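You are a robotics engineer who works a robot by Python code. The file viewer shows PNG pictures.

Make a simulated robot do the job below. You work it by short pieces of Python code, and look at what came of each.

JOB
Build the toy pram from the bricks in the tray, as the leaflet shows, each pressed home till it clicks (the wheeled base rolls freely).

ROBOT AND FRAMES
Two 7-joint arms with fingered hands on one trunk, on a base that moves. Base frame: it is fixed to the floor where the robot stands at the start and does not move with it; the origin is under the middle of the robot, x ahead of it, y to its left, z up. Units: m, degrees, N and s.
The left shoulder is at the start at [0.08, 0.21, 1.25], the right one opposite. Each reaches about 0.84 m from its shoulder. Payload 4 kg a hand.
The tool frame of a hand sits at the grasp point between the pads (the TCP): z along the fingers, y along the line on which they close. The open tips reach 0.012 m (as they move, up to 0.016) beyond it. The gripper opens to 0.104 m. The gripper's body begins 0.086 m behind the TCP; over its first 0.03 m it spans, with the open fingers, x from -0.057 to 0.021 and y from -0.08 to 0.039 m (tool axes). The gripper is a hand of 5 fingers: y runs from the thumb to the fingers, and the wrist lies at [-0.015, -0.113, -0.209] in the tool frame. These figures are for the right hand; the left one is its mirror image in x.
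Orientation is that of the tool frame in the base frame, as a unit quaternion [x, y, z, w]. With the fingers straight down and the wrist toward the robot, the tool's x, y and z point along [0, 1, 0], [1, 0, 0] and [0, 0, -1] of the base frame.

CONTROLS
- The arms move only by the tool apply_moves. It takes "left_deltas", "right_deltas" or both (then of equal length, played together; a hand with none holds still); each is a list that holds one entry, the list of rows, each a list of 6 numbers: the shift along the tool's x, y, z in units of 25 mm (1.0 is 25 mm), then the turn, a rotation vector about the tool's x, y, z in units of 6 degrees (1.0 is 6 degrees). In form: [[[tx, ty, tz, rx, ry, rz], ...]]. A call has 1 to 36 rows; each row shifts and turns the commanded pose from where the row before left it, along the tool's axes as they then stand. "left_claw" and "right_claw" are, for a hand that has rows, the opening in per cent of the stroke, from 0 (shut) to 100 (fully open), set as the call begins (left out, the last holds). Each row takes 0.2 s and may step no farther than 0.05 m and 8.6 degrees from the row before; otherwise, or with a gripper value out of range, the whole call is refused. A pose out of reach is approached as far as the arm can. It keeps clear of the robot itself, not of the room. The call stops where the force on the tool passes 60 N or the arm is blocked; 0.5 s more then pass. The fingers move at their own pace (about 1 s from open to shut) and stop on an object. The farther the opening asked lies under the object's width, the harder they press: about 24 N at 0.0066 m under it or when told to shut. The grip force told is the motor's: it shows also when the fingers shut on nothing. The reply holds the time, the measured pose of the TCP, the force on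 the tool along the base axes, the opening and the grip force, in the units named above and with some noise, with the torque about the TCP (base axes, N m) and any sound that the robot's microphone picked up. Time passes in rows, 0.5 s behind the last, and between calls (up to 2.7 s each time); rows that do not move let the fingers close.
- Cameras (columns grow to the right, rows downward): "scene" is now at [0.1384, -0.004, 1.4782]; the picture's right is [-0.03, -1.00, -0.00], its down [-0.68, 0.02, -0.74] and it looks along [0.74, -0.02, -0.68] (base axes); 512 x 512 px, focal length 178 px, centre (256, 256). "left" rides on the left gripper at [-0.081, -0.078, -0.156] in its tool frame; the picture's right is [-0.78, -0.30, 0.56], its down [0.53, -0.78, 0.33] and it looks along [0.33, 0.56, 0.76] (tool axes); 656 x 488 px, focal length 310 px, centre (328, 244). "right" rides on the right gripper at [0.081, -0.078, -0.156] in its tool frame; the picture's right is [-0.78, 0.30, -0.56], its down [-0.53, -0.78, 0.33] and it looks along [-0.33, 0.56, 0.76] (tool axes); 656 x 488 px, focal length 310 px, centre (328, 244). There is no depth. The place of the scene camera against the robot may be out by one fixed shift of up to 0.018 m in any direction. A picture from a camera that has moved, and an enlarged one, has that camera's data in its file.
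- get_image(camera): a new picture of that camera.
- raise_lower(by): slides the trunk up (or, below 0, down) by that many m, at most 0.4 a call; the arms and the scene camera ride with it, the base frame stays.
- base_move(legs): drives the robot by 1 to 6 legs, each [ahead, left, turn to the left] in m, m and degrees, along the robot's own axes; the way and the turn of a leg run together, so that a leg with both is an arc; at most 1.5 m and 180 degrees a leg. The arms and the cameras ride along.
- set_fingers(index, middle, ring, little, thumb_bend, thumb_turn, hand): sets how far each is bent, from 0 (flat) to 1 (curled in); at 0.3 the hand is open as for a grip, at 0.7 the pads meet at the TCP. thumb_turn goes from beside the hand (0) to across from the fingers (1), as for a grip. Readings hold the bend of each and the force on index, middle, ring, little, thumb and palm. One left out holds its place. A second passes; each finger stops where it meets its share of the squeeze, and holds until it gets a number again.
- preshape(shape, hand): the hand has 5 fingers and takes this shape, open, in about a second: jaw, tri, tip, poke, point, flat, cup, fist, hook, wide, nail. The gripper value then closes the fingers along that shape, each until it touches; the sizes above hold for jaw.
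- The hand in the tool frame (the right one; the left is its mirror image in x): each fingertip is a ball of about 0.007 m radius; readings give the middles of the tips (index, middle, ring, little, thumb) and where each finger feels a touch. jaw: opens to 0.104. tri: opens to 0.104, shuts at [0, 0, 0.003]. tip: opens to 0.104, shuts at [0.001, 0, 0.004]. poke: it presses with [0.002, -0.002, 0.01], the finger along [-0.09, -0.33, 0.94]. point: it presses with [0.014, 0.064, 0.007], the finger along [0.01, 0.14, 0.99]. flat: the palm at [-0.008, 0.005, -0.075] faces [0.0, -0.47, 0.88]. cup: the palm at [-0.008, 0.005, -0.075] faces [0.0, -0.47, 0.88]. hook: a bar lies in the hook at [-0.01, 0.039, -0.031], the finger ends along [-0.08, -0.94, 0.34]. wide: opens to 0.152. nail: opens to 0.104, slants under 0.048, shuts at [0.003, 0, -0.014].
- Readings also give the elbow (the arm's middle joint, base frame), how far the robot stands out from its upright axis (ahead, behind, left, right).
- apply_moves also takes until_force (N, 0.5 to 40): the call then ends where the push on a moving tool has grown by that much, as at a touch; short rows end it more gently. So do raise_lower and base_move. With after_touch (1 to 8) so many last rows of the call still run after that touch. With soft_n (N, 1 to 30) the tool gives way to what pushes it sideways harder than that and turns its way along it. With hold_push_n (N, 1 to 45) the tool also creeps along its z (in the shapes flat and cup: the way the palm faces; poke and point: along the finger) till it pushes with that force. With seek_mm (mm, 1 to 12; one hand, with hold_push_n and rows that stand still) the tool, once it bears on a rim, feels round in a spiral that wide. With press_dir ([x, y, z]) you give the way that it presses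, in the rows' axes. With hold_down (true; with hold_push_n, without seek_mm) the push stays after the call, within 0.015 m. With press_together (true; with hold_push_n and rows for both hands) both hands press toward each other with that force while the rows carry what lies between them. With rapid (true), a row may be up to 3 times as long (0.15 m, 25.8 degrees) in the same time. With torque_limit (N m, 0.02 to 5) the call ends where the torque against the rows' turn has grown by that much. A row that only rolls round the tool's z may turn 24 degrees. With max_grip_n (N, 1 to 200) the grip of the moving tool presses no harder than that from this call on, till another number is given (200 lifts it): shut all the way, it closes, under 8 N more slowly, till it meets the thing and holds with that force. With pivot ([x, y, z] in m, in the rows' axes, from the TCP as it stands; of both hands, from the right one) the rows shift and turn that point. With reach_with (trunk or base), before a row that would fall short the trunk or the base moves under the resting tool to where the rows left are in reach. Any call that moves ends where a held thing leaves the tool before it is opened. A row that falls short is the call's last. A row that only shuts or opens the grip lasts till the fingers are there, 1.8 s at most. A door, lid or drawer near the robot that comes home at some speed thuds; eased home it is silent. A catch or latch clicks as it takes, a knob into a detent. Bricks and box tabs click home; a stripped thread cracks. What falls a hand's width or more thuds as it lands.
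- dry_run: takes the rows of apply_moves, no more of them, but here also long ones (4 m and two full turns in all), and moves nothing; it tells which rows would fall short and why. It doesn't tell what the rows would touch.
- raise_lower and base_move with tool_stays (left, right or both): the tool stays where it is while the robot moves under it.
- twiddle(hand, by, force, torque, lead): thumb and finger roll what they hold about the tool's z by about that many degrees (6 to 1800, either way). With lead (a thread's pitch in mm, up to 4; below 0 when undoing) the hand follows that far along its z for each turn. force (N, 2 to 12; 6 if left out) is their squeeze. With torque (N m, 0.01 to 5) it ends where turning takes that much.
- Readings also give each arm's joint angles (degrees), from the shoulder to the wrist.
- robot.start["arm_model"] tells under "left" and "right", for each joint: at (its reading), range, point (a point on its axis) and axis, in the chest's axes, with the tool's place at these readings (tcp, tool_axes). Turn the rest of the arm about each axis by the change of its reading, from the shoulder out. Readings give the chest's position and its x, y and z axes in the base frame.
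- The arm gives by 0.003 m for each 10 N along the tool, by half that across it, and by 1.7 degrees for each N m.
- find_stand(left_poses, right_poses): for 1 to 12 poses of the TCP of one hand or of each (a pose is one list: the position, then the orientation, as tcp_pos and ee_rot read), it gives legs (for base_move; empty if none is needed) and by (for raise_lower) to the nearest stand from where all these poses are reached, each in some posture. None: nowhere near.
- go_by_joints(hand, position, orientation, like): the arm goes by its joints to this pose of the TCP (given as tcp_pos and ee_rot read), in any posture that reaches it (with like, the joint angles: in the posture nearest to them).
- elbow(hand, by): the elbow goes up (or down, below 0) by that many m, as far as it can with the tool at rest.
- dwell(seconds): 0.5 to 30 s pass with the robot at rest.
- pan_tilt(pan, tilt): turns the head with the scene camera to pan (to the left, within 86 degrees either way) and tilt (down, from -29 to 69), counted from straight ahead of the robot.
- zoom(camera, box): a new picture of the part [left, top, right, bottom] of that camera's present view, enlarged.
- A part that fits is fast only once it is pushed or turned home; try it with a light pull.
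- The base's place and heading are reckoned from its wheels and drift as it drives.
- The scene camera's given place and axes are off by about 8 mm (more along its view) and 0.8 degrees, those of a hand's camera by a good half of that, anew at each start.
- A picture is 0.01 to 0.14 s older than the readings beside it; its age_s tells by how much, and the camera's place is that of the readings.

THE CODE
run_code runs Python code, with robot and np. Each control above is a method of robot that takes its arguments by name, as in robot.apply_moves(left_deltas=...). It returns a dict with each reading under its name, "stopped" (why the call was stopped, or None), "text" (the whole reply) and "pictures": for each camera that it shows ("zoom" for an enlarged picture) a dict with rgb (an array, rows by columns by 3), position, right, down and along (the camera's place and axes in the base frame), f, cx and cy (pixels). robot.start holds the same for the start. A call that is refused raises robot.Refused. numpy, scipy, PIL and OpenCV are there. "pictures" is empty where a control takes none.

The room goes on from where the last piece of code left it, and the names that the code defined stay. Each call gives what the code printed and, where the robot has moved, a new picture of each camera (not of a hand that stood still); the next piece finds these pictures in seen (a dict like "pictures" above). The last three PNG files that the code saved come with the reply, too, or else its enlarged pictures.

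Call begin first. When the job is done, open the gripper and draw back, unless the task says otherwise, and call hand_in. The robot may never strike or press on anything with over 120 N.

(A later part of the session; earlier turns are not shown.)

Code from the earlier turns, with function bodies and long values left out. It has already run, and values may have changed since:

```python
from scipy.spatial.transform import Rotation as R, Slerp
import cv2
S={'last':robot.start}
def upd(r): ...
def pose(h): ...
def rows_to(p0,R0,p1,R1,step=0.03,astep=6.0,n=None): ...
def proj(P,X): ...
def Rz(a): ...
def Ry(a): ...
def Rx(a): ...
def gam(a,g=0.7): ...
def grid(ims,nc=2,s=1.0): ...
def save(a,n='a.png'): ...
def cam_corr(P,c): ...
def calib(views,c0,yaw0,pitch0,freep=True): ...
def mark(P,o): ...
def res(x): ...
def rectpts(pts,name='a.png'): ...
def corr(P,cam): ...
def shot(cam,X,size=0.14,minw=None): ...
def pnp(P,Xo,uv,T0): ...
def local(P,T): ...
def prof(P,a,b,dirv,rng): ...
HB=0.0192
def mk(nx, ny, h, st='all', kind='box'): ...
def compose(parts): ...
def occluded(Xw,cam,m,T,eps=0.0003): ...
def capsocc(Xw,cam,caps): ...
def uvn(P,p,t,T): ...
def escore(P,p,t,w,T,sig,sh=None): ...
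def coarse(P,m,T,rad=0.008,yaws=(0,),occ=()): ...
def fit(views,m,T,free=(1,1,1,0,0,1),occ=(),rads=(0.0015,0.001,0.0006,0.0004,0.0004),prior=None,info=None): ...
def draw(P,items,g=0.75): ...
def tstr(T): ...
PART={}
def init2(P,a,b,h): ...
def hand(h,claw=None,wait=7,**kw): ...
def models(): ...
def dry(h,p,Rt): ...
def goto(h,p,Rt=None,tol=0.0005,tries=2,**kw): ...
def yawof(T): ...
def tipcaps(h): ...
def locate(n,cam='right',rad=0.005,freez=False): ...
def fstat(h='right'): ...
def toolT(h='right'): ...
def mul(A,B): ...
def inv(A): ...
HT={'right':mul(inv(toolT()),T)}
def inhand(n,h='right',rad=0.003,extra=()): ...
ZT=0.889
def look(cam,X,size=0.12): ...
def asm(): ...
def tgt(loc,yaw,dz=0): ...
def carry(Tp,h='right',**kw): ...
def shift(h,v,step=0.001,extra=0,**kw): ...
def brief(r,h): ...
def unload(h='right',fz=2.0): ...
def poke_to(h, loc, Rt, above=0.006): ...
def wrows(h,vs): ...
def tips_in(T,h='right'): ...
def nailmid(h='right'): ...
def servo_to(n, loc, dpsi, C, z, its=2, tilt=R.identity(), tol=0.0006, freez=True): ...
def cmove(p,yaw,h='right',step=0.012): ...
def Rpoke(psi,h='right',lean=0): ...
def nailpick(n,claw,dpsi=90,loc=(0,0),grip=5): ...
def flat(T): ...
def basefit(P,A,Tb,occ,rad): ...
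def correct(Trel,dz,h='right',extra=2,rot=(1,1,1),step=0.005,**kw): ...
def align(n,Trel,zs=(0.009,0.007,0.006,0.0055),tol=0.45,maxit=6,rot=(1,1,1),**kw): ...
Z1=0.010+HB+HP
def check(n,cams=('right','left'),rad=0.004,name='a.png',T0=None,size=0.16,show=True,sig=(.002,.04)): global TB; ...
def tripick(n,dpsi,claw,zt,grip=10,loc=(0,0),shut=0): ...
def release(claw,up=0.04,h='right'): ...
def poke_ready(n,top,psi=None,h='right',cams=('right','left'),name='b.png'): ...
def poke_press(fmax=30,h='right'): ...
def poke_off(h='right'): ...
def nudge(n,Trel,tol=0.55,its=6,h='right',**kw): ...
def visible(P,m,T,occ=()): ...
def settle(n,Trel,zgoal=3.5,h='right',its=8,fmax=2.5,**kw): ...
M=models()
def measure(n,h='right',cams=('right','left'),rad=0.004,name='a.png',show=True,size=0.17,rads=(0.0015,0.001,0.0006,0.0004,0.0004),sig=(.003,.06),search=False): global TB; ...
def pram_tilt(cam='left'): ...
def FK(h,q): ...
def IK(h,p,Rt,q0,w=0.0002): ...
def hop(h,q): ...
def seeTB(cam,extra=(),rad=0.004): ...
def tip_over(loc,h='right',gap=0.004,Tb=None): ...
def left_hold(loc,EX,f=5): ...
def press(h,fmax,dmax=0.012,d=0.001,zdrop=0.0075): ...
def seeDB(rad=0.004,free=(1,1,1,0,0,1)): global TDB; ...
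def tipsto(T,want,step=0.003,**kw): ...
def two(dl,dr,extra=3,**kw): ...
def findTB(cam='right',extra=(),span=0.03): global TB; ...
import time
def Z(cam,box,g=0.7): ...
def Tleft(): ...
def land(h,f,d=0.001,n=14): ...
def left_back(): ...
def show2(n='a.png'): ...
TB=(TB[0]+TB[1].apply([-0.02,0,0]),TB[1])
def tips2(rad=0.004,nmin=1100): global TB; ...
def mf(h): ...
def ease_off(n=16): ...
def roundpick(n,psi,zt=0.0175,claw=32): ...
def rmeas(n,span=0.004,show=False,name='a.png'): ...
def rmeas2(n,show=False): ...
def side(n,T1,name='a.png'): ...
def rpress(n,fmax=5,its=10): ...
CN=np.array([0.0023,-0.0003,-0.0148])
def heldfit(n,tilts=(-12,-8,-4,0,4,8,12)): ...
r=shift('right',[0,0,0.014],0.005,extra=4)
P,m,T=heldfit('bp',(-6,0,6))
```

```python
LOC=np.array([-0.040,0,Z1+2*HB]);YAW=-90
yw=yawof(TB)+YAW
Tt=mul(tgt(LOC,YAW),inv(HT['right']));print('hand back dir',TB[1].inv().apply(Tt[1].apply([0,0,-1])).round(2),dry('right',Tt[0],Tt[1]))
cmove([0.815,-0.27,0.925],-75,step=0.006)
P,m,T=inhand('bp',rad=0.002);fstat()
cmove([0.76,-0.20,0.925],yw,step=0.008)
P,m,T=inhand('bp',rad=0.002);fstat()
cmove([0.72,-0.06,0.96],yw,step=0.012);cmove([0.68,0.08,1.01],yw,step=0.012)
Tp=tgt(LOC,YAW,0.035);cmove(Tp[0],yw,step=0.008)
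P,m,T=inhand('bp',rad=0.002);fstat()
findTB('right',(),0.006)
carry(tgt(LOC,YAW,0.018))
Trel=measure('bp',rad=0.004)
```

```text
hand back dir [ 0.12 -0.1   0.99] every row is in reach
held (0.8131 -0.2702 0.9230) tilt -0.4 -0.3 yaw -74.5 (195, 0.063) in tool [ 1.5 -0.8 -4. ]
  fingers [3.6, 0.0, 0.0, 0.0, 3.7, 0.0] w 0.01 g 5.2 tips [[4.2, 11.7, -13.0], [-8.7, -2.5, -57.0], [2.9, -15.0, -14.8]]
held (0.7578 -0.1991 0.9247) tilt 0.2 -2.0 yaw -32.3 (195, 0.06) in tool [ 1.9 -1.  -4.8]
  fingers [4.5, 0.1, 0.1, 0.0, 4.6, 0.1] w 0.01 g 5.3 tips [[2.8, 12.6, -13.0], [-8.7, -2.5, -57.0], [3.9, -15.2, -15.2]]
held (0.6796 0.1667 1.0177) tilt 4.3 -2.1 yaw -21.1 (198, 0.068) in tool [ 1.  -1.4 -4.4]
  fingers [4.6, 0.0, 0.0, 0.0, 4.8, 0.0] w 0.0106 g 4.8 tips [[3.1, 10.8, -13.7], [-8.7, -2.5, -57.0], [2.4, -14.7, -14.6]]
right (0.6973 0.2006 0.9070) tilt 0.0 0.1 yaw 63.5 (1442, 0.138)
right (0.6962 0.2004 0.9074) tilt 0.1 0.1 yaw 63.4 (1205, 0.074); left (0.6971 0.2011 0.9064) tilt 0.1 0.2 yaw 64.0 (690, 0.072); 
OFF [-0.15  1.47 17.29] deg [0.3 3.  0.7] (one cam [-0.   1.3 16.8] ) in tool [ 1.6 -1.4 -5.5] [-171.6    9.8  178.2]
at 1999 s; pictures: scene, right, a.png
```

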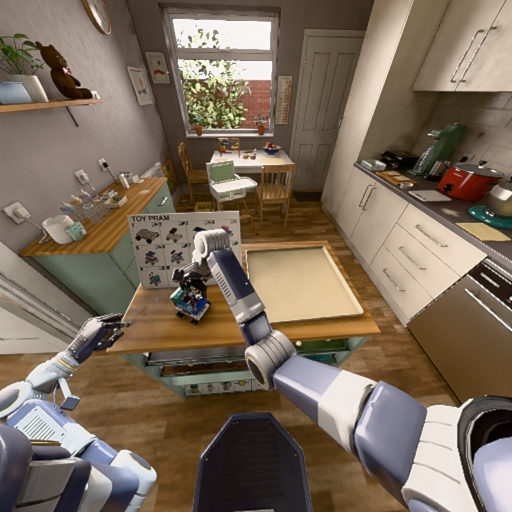

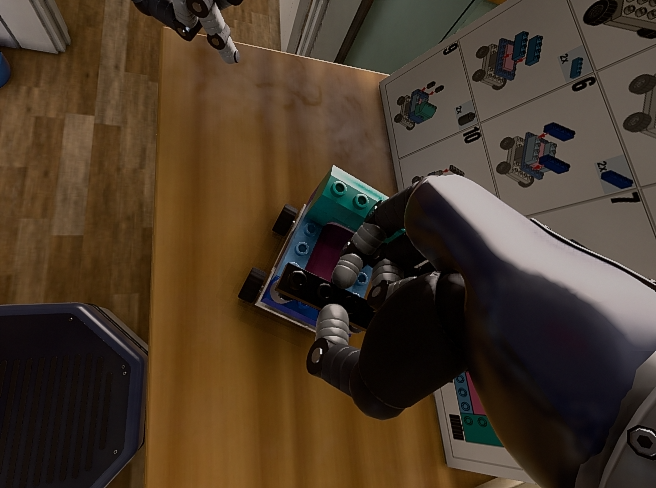

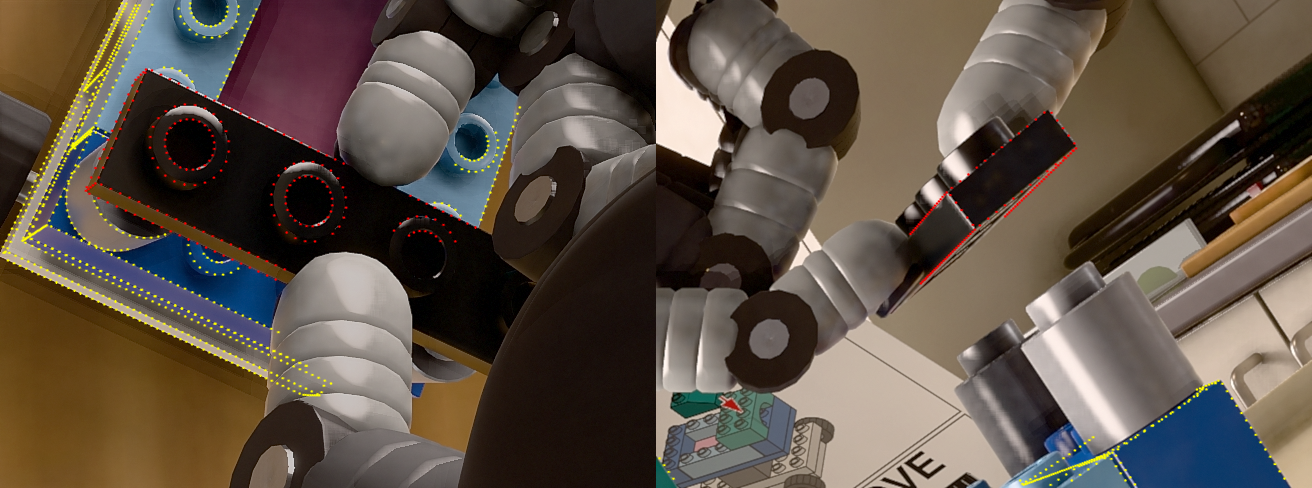

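```python
Pl=look('left',TB[0]+TB[1].apply([-0.005,0,0.095]),0.13);Tl=(TB[0]+S['dTBleft'],TB[1])
a=gam(Pl['rgb'],0.7).copy()
for x in (0.016,):
    for z0,z1 in ((0.055,0.13),):
        for y in (0,-0.03):
            uv=proj(Pl,np.array([Tl[0]+Tl[1].apply([x,y,z0]),Tl[0]+Tl[1].apply([x,y,z1])]));cv2.line(a,tuple(int(v) for v in uv[0]),tuple(int(v) for v in uv[1]),(255,0,0) if y==0 else (255,255,0),1)
for z in (0.097,0.114):
    uv=proj(Pl,np.array([Tl[0]+Tl[1].apply([0.03,0,z]),Tl[0]+Tl[1].apply([-0.04,0,z])]));cv2.line(a,tuple(int(v) for v in uv[0]),tuple(int(v) for v in uv[1]),(0,255,255),1)
save(a);fstat()
```

```text
fingers [5.7, 0.0, 0.0, 0.0, 6.1, 0.1] w 0.0107 g 4.7 tips [[4.2, 11.6, -13.5], [-8.7, -2.5, -57.0], [2.7, -13.3, -14.8]]
at 1999 s; pictures: a.png
```

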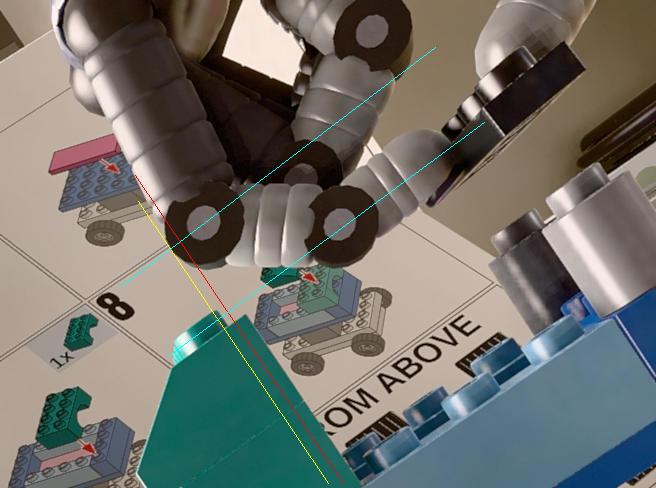

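```python
for z in (0.014,0.010,0.0075,0.0065):
    correct(Trel,z,until_force=3);Trel=measure('bp',rad=0.002,show=False)
    if abs((Trel[0]-LOC)[:2]).max()>0.003:break
Trel=measure('bp',rad=0.002);fstat();brief(S['last'],'right')
```

```text
OFF [-0.56  0.04 14.35] deg [0.1 1.2 0.3] (one cam [-0.2 -0.1 13.4] ) in tool [ 1.6 -1.6 -5.8] [-172.3   10.1  178.2]
OFF [-0.08  0.34 10.06] deg [-0.3 -0.  -2.8] (one cam [-0.7  0.3 11.2] ) in tool [ 1.9 -1.6 -5.5] [-171.7   10.1 -179.2]
OFF [-0.47 -0.15  6.83] deg [-0.4 -0.1 -2.7] (one cam [-0.4 -0.2  6.4] ) in tool [ 1.8 -1.1 -5.2] [-171.1    9.9 -176.9]
OFF [-0.17 -0.24  6.27] deg [-0.3 -0.4 -0.6] (one cam [-0.1 -0.3  5.8] ) in tool [ 1.8 -1.1 -5.4] [-170.9   10.1 -176.8]
right (0.6980 0.2004 0.9064) tilt 0.0 0.1 yaw 63.4 (1222, 0.167); left (0.6970 0.2012 0.9063) tilt 0.2 0.2 yaw 64.1 (753, 0.068); 
OFF [-0.12 -0.24  6.21] deg [-0.2 -0.5 -0.5] (one cam [-0.  -0.3  5.7] ) in tool [ 1.8 -1.1 -5.3] [-170.8   10.  -176.9]
  fingers [4.5, 0.0, 0.0, 0.0, 4.8, 0.1] w 0.0107 g 5.1 tips [[3.0, 11.6, -14.0], [-8.7, -2.5, -57.0], [3.8, -14.2, -15.7]]
right t 2002.9 pos [0.6813, 0.1644, 0.9809] F [0.2, 0.4, 0.0] w 0.0107 g 5.1 stop:
at 2003 s; pictures: scene, right, a.png
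```

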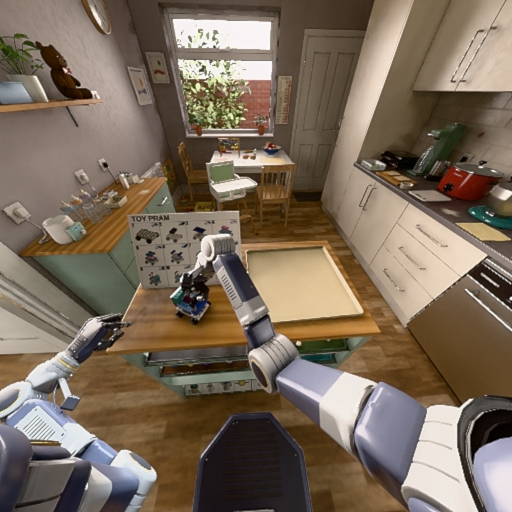

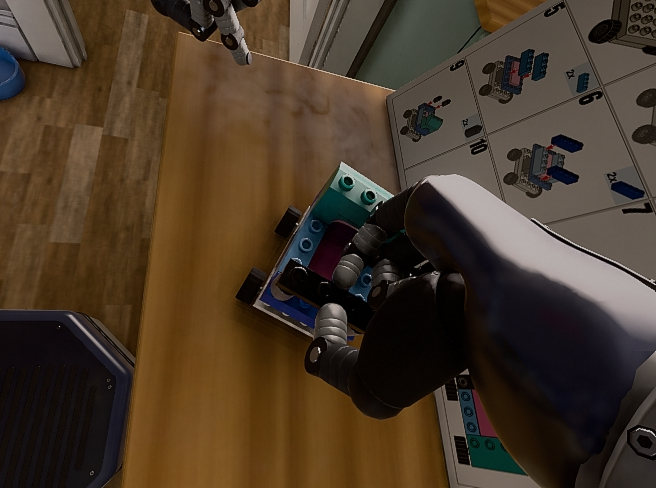

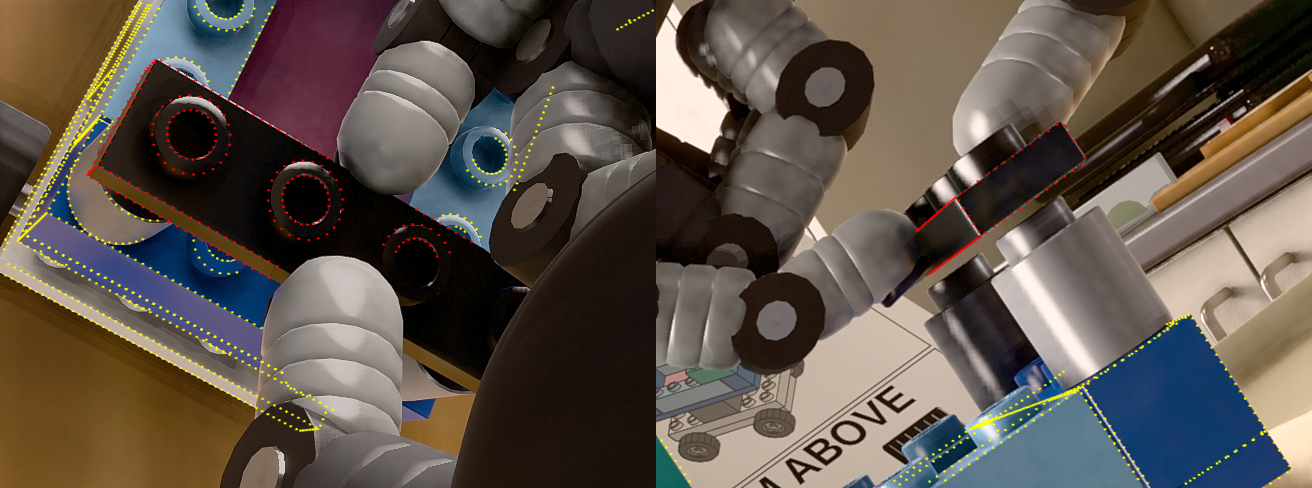

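```python
Trel=settle('bp',Trel,zgoal=3.4,fmax=1.5,its=8)
Trel=measure('bp',rad=0.002);fstat();brief(S['last'],'right')
```

```text
OFF [ 0.18 -0.04  5.47] deg [-0.2 -0.5 -0.5] (one cam [ 0.3 -0.1  5. ] ) in tool [ 1.8 -1.1 -5.3] [-170.8   10.  -177. ]
   F [0.1, 1.2, -0.9] base tilt [0.  0.2]
OFF [ 0.35 -1.22  4.38] deg [0.1 0.1 0.6] (one cam [ 0.3 -1.3  4.4] ) in tool [ 1.7 -1.  -5. ] [-171.1    9.8 -176.9]
   F [-0.7, 0.6, 0.5] base tilt [-0.1 -0.1]
OFF [0.76 0.88 4.35] deg [-0.   2.   2.6] (one cam [0.9 0.8 3.8] ) in tool [ 1.8 -1.3 -5.1] [-173.8   10.2  179.9]
   F [0.7, -0.2, 1.5] base tilt [0.1 0.1]
OFF [0.82 0.84 4.12] deg [0.1 1.7 2.6] (one cam [0.9 0.8 3.9] ) in tool [ 1.8 -1.1 -5. ] [-173.6   10.   179.9]
   F [0.0, 0.5, 3.0] base tilt [0.1 0.2]
right (0.6973 0.1989 0.9073) tilt 0.1 0.2 yaw 63.3 (1177, 0.162); left (0.6966 0.1995 0.9064) tilt 0.1 0.2 yaw 63.8 (757, 0.077); 
OFF [0.78 0.81 4.17] deg [0.  1.9 2.6] (one cam [0.9 0.7 4. ] ) in tool [ 1.8 -1.2 -5.1] [-173.8   10.1  179.9]
  fingers [5.4, 0.0, 0.0, 0.0, 5.8, 0.1] w 0.0101 g 5.3 tips [[4.0, 12.2, -12.6], [-8.7, -2.5, -57.0], [3.0, -14.3, -14.8]]
right t 2006.5 pos [0.6807, 0.1646, 0.9807] F [0.0, 0.5, 3.0] w 0.0101 g 5.3 stop:
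at 2007 s; pictures: scene, a.png
```

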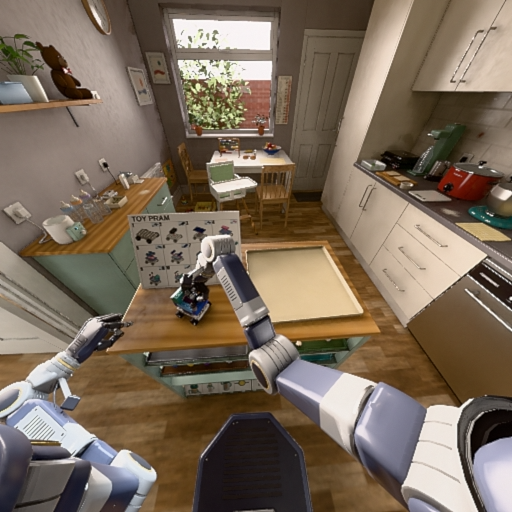

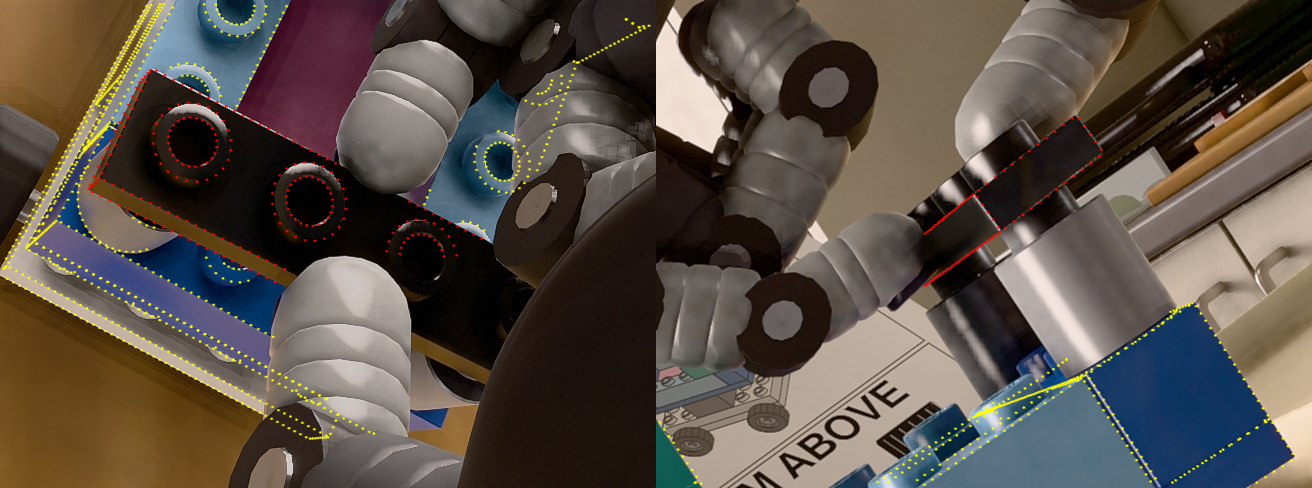

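```python
r=shift('right',[0,0,0.003],0.001,extra=3);brief(r,'right')
Trel=measure('bp',rad=0.002,show=False)
def good(Trel,tol=0.5):
    e=[(Trel[0]+Trel[1].apply([s*0.024,0,0])-LOC-Rz(YAW).apply([s*0.024,0,0]))*1000 for s in (-1,1)]
    print('     ends',e[0].round(2),e[1].round(2));return max(np.hypot(*e[0][:2]),np.hypot(*e[1][:2]))<tol
for i in range(5):
    if good(Trel,0.55) and Trel[0][2]-LOC[2]<0.0058:break
    correct(Trel,0.0053,extra=3);Trel=measure('bp',rad=0.002,show=False)
good(Trel);brief(S['last'],'right');fstat()
```

```text
right t 2007.8 pos [0.6804, 0.1634, 0.9817] F [-0.9, 0.7, -0.5] w 0.0099 g 4.8 stop: 
OFF [2.   0.48 5.33] deg [-2.3  3.5  4.5] (one cam [2.1 0.4 5. ] ) in tool [ 1.3 -1.2 -4.6] [-175.8   12.7  177.6]
     ends [0.08 0.38 4.43] [3.92 0.57 6.23]
OFF [-0.28  0.99  6.42] deg [-0.8  1.   1.2] (one cam [-0.   0.9  5.6] ) in tool [ 1.4 -1.3 -5. ] [-176.1   13.2  177.5]
     ends [-0.77  0.98  6.07] [0.22 1.   6.76]
OFF [0.25 0.12 4.62] deg [-0.1  0.2 -0.7] (one cam [0.4 0.1 4.2] ) in tool [ 1.3 -1.2 -4.7] [-176.1   13.3  177.6]
     ends [0.54 0.12 4.58] [-0.03  0.12  4.66]
     ends [0.54 0.12 4.58] [-0.03  0.12  4.66]
right t 2010.0 pos [0.6803, 0.164, 0.9819] F [0.0, 0.7, 1.0] w 0.0099 g 5.2 stop: 
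  fingers [4.3, 0.0, 0.1, 0.0, 4.4, 0.1] w 0.0099 g 5.2 tips [[4.0, 12.2, -12.6], [-8.7, -2.5, -57.0], [3.0, -14.3, -14.8]]
at 2010 s; pictures: scene, right, 4866_zoom.png, 4868_zoom.png, 4870_zoom.png
```

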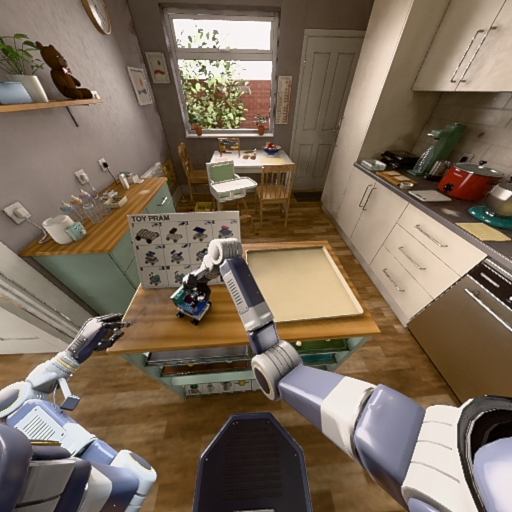

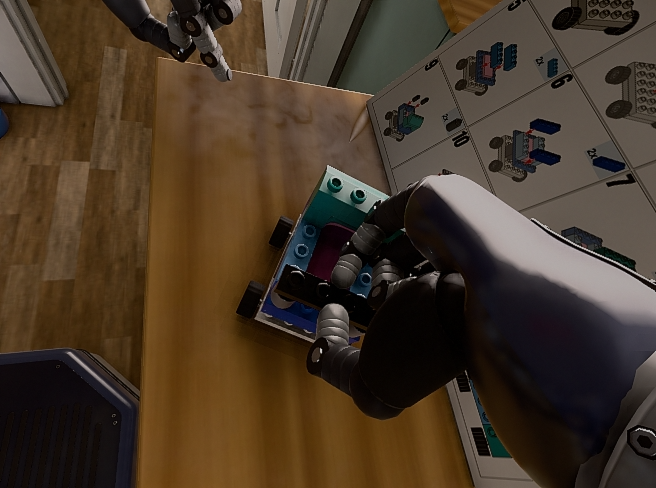

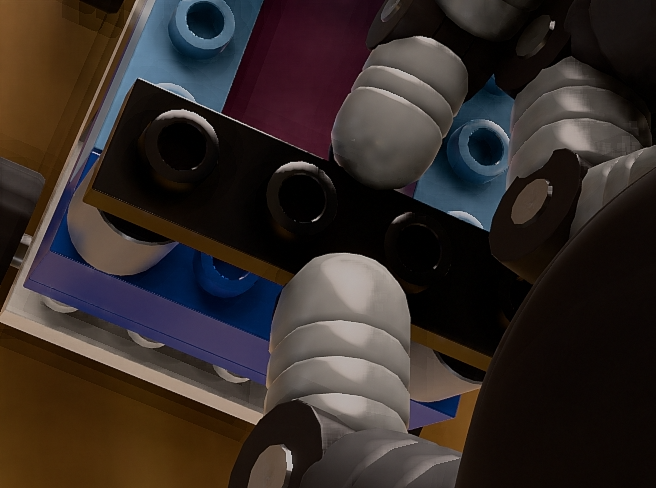

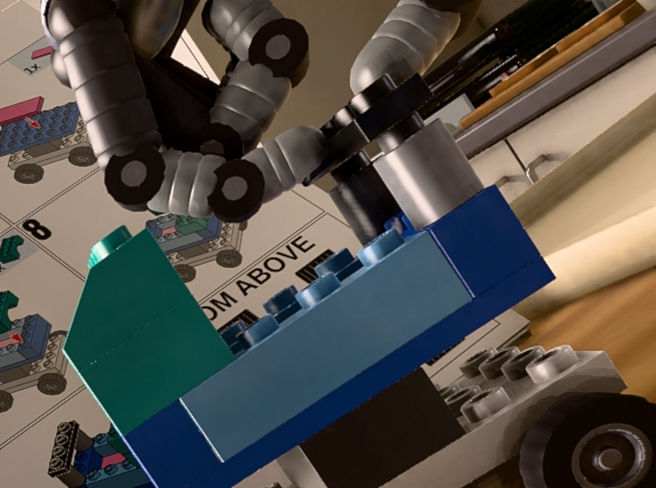

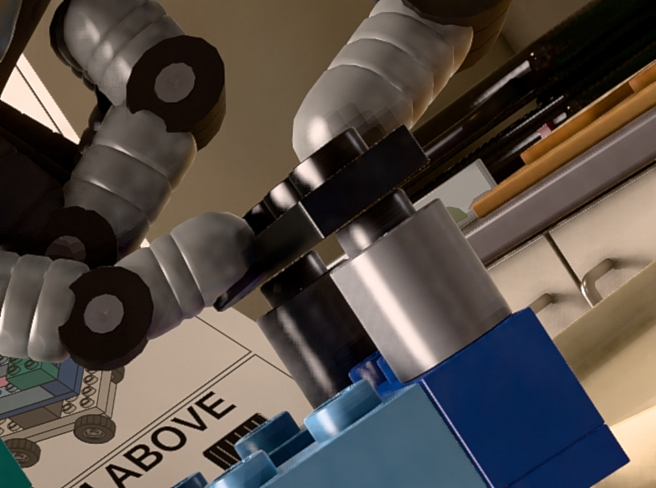

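```python
for i in range(6):
    off=(Trel[0]-LOC)*1000
    r=shift('right',TB[1].apply(np.r_[-off[:2]*0.0004,-0.0006]),0.001,extra=3)
    Trel=measure('bp',rad=0.002,show=False);g=good(Trel,1.0);print('   F',mf('right').round(1))
    if not g or mf('right')[2]>2.2 or 'heard' in r['text']:break
Trel=measure('bp',rad=0.002);fstat()
```

```text
OFF [0.09 0.94 4.92] deg [-0.1 -4.3 -3.7] (one cam [0.3 0.7 4.3] ) in tool [ 2.  -1.6 -5. ] [-170.6   12.9 -178.5]
     ends [1.64 0.89 4.95] [-1.47  0.99  4.89]
   F [0.1 0.2 0. ]
right (0.6972 0.1970 0.9049) tilt -0.0 0.2 yaw 64.0 (1275, 0.168); left (0.6961 0.1985 0.9064) tilt 0.1 0.2 yaw 64.4 (728, 0.102); 
OFF [0.03 0.95 4.98] deg [-0.  -4.5 -3.8] (one cam [0.2 0.7 4.6] ) in tool [ 2.  -1.7 -5.1] [-170.4   12.8 -178.4]
  fingers [4.5, 0.0, 0.1, 0.0, 4.7, 0.0] w 0.0102 g 5.2 tips [[4.4, 11.2, -13.9], [-8.7, -2.5, -57.0], [3.4, -14.7, -14.7]]
at 2011 s; pictures: scene, a.png
```

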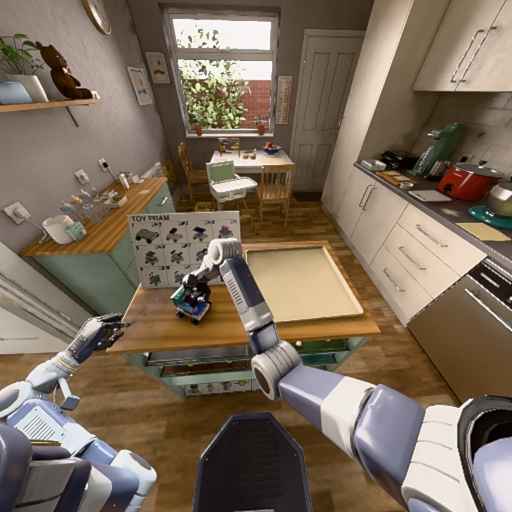

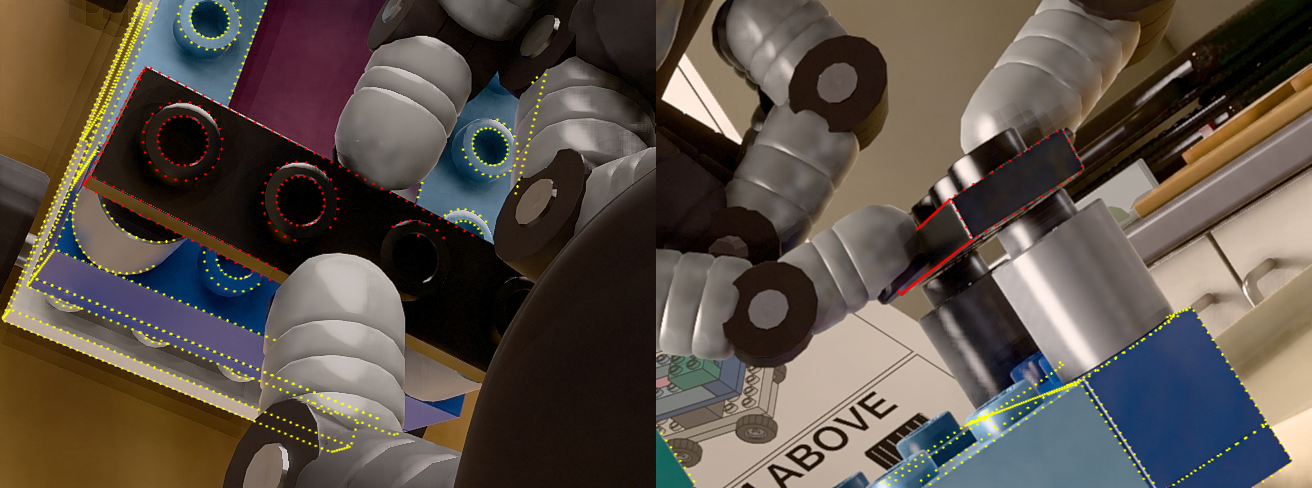

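```python
def bpmeas(show=True,name='a.png'):
    global TB
    Trel=measure('bp',rad=0.002,show=False);V=S['views'];m=M['bp'];A=asm();I=(np.zeros(3),R.identity())
    for Q in V:
        Q['caps']=[(C,r*0.7) for C,r in Q['caps']]
    res=[]
    for yz in (-4,-2,0,2,4):
        for ry in (-3,0,3):
            for dz in (0,):
                T1=(Trel[0].copy(),Rz(yz)*Ry(ry)*Rz(YAW))
                T1=fit(V,m,T1,(1,1,1,0,0,0),occ=[(A,I)],rads=(0.001,0.0006),prior=[0.003]*3+[1]*3)
                T1=fit(V,m,T1,(1,1,1,1,1,1),occ=[(A,I)],rads=(0.0006,0.0004,0.0003),prior=[0.003]*3+[.2]*3)
                res.append((sum(float(escore(Q,*visible(Q,m,T1,[(A,I)]),T1,1.0)[0]) for Q in V),T1,S['fit']))
    res.sort(key=lambda x:-x[0])
    for s,T1,f in res[:3]:print('   ',round(s,2),((T1[0]-LOC)*1000).round(2),(T1[1]*Rz(-YAW)).as_rotvec(degrees=True).round(1),f)
    T1=res[0][1];HT['right']=mul(inv(S['Tt']),mul(TB,T1));good(T1)
    if show:
        save(grid([draw(Q,[(m,T1),(A,I),(M['rnd'],(np.array([-0.04,0.024,Z1+HB]),R.identity())),(M['rnd'],(np.array([-0.04,-0.024,Z1+HB]),R.identity()))],0.5) for Q in V],2),name)
    return T1
t=time.time();Trel=bpmeas();print(time.time()-t)
```

```text
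OFF [0.12 0.95 4.9 ] deg [ 0.  -4.5 -3.6] (one cam [0.3 0.8 4.6] ) in tool [ 2.  -1.6 -5. ] [-170.4   12.8 -178.6]
    6.18 [0.17 1.02 4.88] [ 0.3 -4.6 -3.4] (318, 0.061)
    5.95 [0.19 0.96 4.83] [ 0.  -4.6 -3.5] (322, 0.07)
    5.71 [0.22 0.94 4.62] [ 0.  -4.1 -3.4] (308, 0.068)
     ends [1.57 0.98 5.06] [-1.23  1.06  4.71]
16.389002084732056
at 2011 s; pictures: a.png
```

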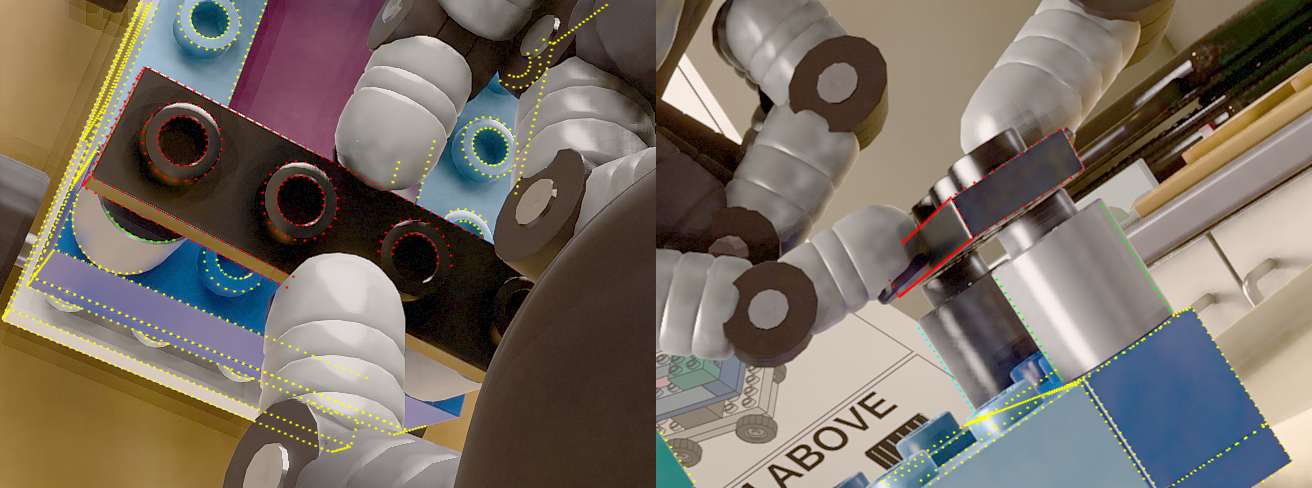

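```python
def ends(Trel): return [(Trel[0]+Trel[1].apply([s*0.024,0,0])-LOC-Rz(YAW).apply([s*0.024,0,0]))*1000 for s in (-1,1)]
def rotabout(Xw,rv,dv=(0,0,0),extra=3):
    p,Rr=pose('right');Q=R.from_rotvec(np.radians(rv));p1=Xw+Q.apply(p-Xw)+np.array(dv)
    return upd(robot.apply_moves(right_deltas=[rows_to(p,Rr,p1,Q*Rr,0.001,1.0)+[[0]*6]*extra]))
def work(its=6):
    global Trel
    for i in range(its):
        e=ends(Trel);err=[np.hypot(*x[:2]) for x in e];eng=[x[2]<3.85 and r_<0.8 for x,r_ in zip(e,err)];fz=mf('right')[2]
        ro=(Trel[1]*Rz(-YAW)).as_rotvec(degrees=True)
        if all(eng):print('both in');return True
        if any(eng):
            k=0 if eng[0] else 1;Xw=TB[0]+TB[1].apply(LOC+[0,0.024 if k==0 else -0.024,0.003]);act='pivot'
            r=rotabout(Xw,[0,0,-ro[2]*0.9],[0,0,-0.0003 if fz<0.8 else (0.0004 if fz>2 else 0)])
        elif max(err)<0.8 or (min(err)<0.45 and max(err)<1.3):
            act='down';off=(Trel[0]-LOC);r=shift('right',TB[1].apply(np.r_[-off[:2]*0.4,-0.0009 if fz<1.5 else 0]),0.001,extra=3)
        else:
            act='correct';r=correct(Trel,0.0049,extra=3,rot=(1,0.5,1))
        Trel=measure('bp',rad=0.002,show=False);print('  ',act,'F',mf('right').round(1));good(Trel)
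        if 'heard' in r['text'] or np.abs((Trel[0]-LOC)[:2]).max()>0.003:brief(r,'right');break
    return False
ok=work(7);Trel=measure('bp',rad=0.002);fstat()
```

```text
OFF [-0.06 -0.17  4.15] deg [ 0.2 -3.4 -1.8] (one cam [-0.1 -0.1  4.2] ) in tool [ 2.1 -1.3 -4.5] [-169.5   11.9 -177.9]
   correct F [-0.1 -0.1 -0. ]
     ends [ 0.69 -0.18  4.24] [-0.81 -0.16  4.06]
OFF [ 0.04 -0.28  5.82] deg [-0.8 -3.4 -2.7] (one cam [ 0.2 -0.4  5.1] ) in tool [ 2.  -1.4 -5.4] [-167.8   12.5 -175.4]
   correct F [ 0.2 -0.1  0. ]
     ends [ 1.18 -0.31  5.51] [-1.1  -0.25  6.14]
OFF [-0.04  0.16  3.82] deg [0.5 1.5 0.3] (one cam [0.1 0.1 3.4] ) in tool [ 1.7 -0.8 -5. ] [-171.4   12.  -176.4]
   correct F [ 0.1 -0.4  0.2]
     ends [-0.15  0.16  4.03] [0.08 0.16 3.61]
OFF [-0.09  0.1   3.83] deg [0.3 3.2 0. ] (one cam [ 0.1 -0.1  3.2] ) in tool [ 1.6 -0.7 -5.1] [-173.1   12.1 -176.2]
   pivot F [-0.4  0.2  0.5]
     ends [-0.09  0.1   3.97] [-0.1   0.1   3.69]
OFF [-0.11  0.13  3.81] deg [ 0.4  3.2 -0.1] (one cam [ 0.  -0.1  3.3] ) in tool [ 1.7 -0.7 -5.1] [-173.1   12.1 -176.1]
   pivot F [-0.7 -0.1  0.2]
     ends [-0.07  0.13  3.98] [-0.14  0.13  3.64]
OFF [-0.16  0.14  3.7 ] deg [ 0.3  2.8 -0.2] (one cam [ 0.  -0.1  3.2] ) in tool [ 1.6 -0.8 -5.2] [-172.7   12.2 -176.2]
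   pivot F [-0.3  0.1  0.8]
     ends [-0.07  0.14  3.82] [-0.25  0.14  3.58]
both in
right (0.6967 0.1992 0.9064) tilt 0.2 0.1 yaw 64.3 (823, 0.164); left (0.6971 0.1988 0.9062) tilt 0.1 0.3 yaw 63.7 (770, 0.084); 
OFF [-0.16  0.13  3.7 ] deg [ 0.3  2.8 -0.2] (one cam [ 0.  -0.1  3.3] ) in tool [ 1.6 -0.8 -5.2] [-172.7   12.2 -176.2]
  fingers [5.0, 0.0, 0.0, 0.1, 5.4, 0.1] w 0.011 g 4.8 tips [[3.0, 11.6, -14.3], [-8.7, -2.5, -57.0], [3.0, -14.6, -14.5]]
at 2017 s; pictures: scene, right, a.png
```

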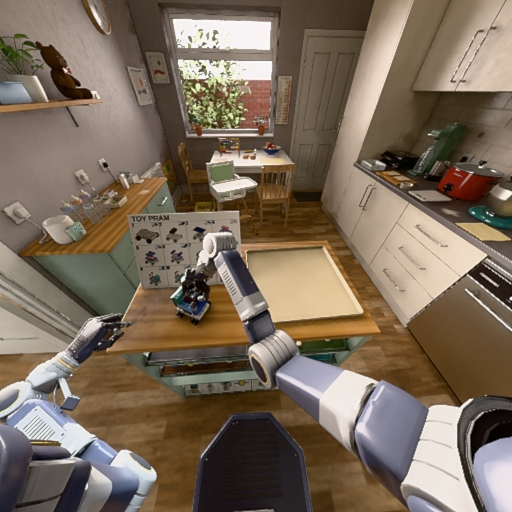

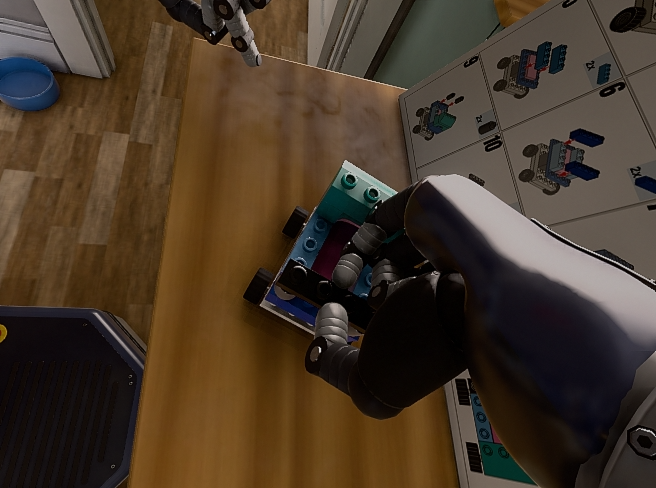

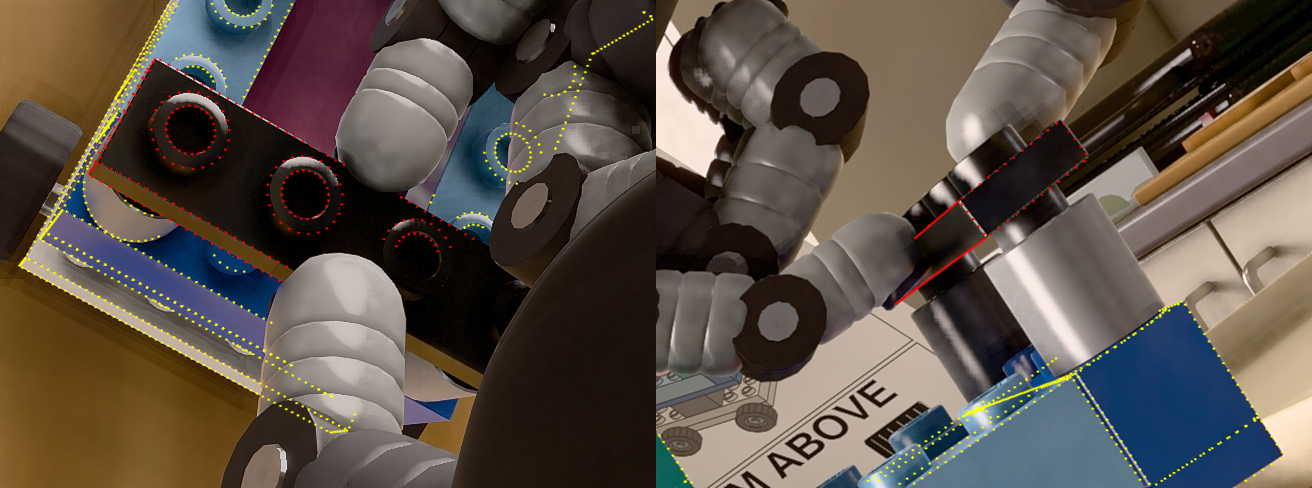

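```python
for i in range(8):
    F=mf('right')
    r=shift('right',np.r_[np.clip(F[:2]*0.0003,-0.0004,0.0004),-0.0007],0.001,extra=3)
    if 'heard' in r['text']:brief(r,'right');break
    Trel=measure('bp',rad=0.002,show=False);g=good(Trel,1.0);print('   F',mf('right').round(1),TB[1].as_euler('xyz',degrees=True)[:2].round(1))
    ro=(Trel[1]*Rz(-YAW)).as_rotvec(degrees=True)
    if not g or mf('right')[2]>4.4 or abs(ro[1])>7:break
Trel=measure('bp',rad=0.002);fstat()
Pl=look('left',TB[0]+TB[1].apply([-0.005,0,0.085]),0.12);save(gam(Pl['rgb'],0.7),'b.png')
```

```text
OFF [-0.13  0.15  3.52] deg [ 0.3  2.5 -0. ] (one cam [ 0.  -0.   2.9] ) in tool [ 1.6 -0.8 -5.3] [-172.5   12.2 -176.4]
     ends [-0.11  0.15  3.65] [-0.15  0.15  3.4 ]
   F [-0.3 -0.   2. ] [0.2 0.1]
OFF [-0.2   0.17  3.21] deg [ 0.4  2.3 -0.1] (one cam [-0.1 -0.1  2.8] ) in tool [ 1.7 -0.8 -5.4] [-172.3   12.1 -176.3]
     ends [-0.14  0.17  3.39] [-0.26  0.17  3.03]
   F [-0.  -0.4  2.9] [ 0.3 -0. ]
OFF [-0.22  0.14  3.18] deg [ 0.2  2.3 -0.2] (one cam [-0.1 -0.   2.9] ) in tool [ 1.7 -0.8 -5.6] [-172.3   12.3 -176.2]
     ends [-0.13  0.14  3.27] [-0.32  0.14  3.08]
   F [-0.3 -0.   3.6] [ 0.2 -0. ]
OFF [-0.16  0.22  1.87] deg [2.6 2.6 0.1] (one cam [-0.1  0.2  1.6] ) in tool [ 1.8 -0.7 -5.4] [-172.7   10.  -176.8]
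     ends [-0.17  0.19  2.95] [-0.15  0.24  0.78]
   F [-0.2  0.2  3.7] [0.2 0.1]
OFF [-0.1   0.18  1.84] deg [2.6 2.4 0.1] (one cam [-0.   0.1  1.7] ) in tool [ 1.8 -0.6 -5.5] [-172.5   10.  -176.8]
     ends [-0.09  0.16  2.93] [-0.1   0.21  0.76]
   F [-0.6  0.3  4. ] [0.2 0. ]
OFF [-0.17  0.17  1.93] deg [2.5 1.  0.1] (one cam [-0.   0.1  1.3] ) in tool [ 1.9 -0.9 -6.2] [-171.1   10.1 -176.9]
     ends [-0.21  0.14  2.98] [-0.13  0.19  0.88]
   F [0.3 0.1 4.4] [0.2 0.1]
OFF [-0.19  0.15  1.97] deg [2.2 0.5 0.1] (one cam [-0.   0.1  1.4] ) in tool [ 1.8 -1.  -6.3] [-170.6   10.4 -177. ]
     ends [-0.21  0.13  2.89] [-0.17  0.17  1.05]
   F [-0.2  0.3  4.3] [0.3 0.1]
OFF [-0.21  0.17  1.95] deg [ 2.  -0.2 -0. ] (one cam [-0.1  0.2  1.5] ) in tool [ 1.8 -1.  -6.5] [-169.9   10.5 -177. ]
     ends [-0.21  0.16  2.81] [-0.21  0.19  1.09]
   F [-0.3 -0.1  6.1] [0.2 0.1]
right (0.6971 0.1993 0.9065) tilt 0.2 0.1 yaw 64.6 (906, 0.157); left (0.6971 0.1986 0.9063) tilt 0.1 0.3 yaw 63.7 (797, 0.093); 
OFF [-0.32  0.22  1.59] deg [ 2.6  1.  -0. ] (one cam [-0.   0.2  1.4] ) in tool [ 1.7 -1.1 -6.1] [-171.1   10.  -177. ]
  fingers [5.8, 0.0, 0.0, 0.1, 7.1, 0.0] w 0.0117 g 5.0 tips [[4.5, 12.2, -13.2], [-8.7, -2.5, -57.0], [3.0, -14.6, -14.5]]
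at 2024 s; pictures: scene, right, a.png, b.png
```

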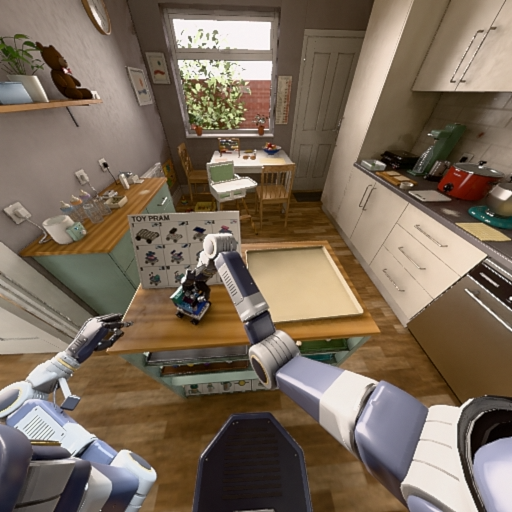

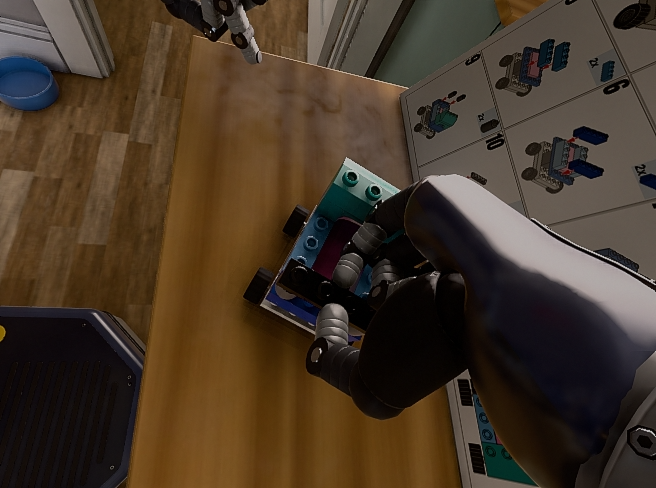

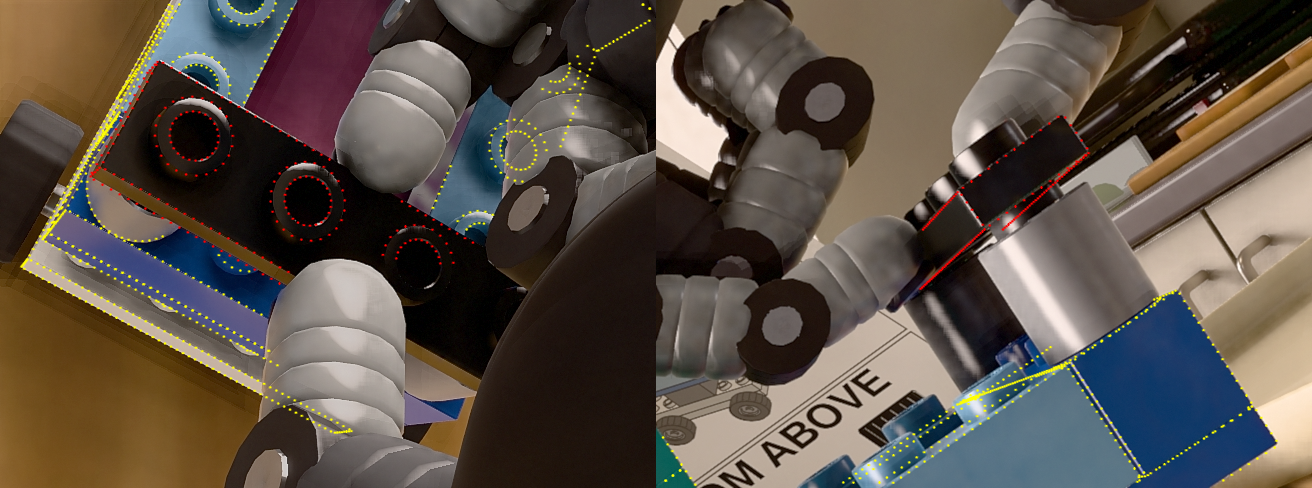

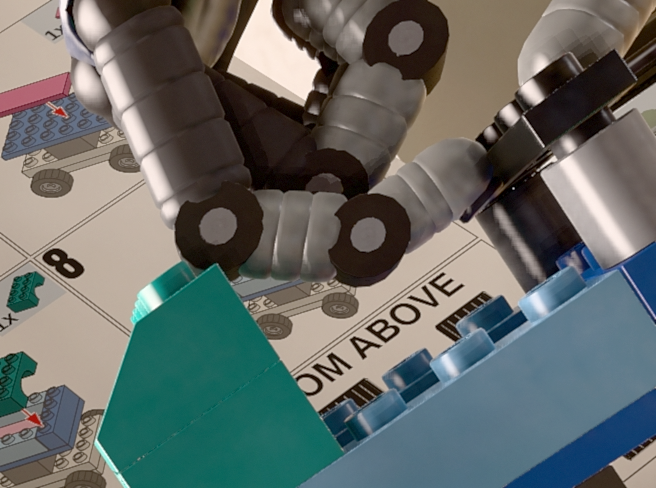

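```python
for i in range(4):
    if mf('right')[2]<1.5:break
    r=shift('right',[0,0,0.0012],0.001,extra=3);print(mf('right'))
r=hand('right',21,wait=7);brief(r,'right');fstat()
r=shift('right',[0,0,0.008],0.002,extra=1,until_force=2.5);brief(r,'right')
r=shift('right',[0,0,0.03],0.005,extra=1)
EX=[(M['bp'],(-0.04,0,Z1+2*HB+0.0017),-90)]
findTB('right',EX,0.009)
HT['right']=mul(inv(toolT()),mul(TB,Trel));Trel=measure('bp',rad=0.002);good(Trel)
```

```text
[-0.7  -0.07  4.31]
[-1.01  0.86  2.46]
[-0.24  0.36  0.24]
right t 2029.8 pos [0.6808, 0.163, 0.9763] F [0.7, 1.2, 0.0] w 0.0221 g 0.0 stop: 
  fingers [0.0, 0.0, 0.1, 0.1, 0.1, 0.0] w 0.0221 g 0.0 tips [[2.4, 19.3, -12.9], [-9.0, -3.7, -47.9], [2.9, -18.6, -14.9]]
right t 2031.1 pos [0.6804, 0.1626, 0.9866] F [0.1, -0.1, 1.5] w 0.0221 g 0.2 stop: 
right (0.6980 0.1998 0.9057) tilt 0.2 0.2 yaw 64.7 (1240, 0.159)
right (0.6980 0.1998 0.9059) tilt 0.2 0.2 yaw 64.7 (996, 0.162); left (0.6976 0.2001 0.9062) tilt 0.3 0.3 yaw 64.0 (820, 0.085); 
OFF [-0.3  0.2  1.7] deg [ 2.1  2.  -0. ] (one cam [0.1 0.2 0.5] ) in tool [-6.6  7.1 30. ] [-172.1   10.5 -177. ]
     ends [-0.28  0.18  2.57] [-0.31  0.21  0.83]
at 2033 s; pictures: scene, right, a.png
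```

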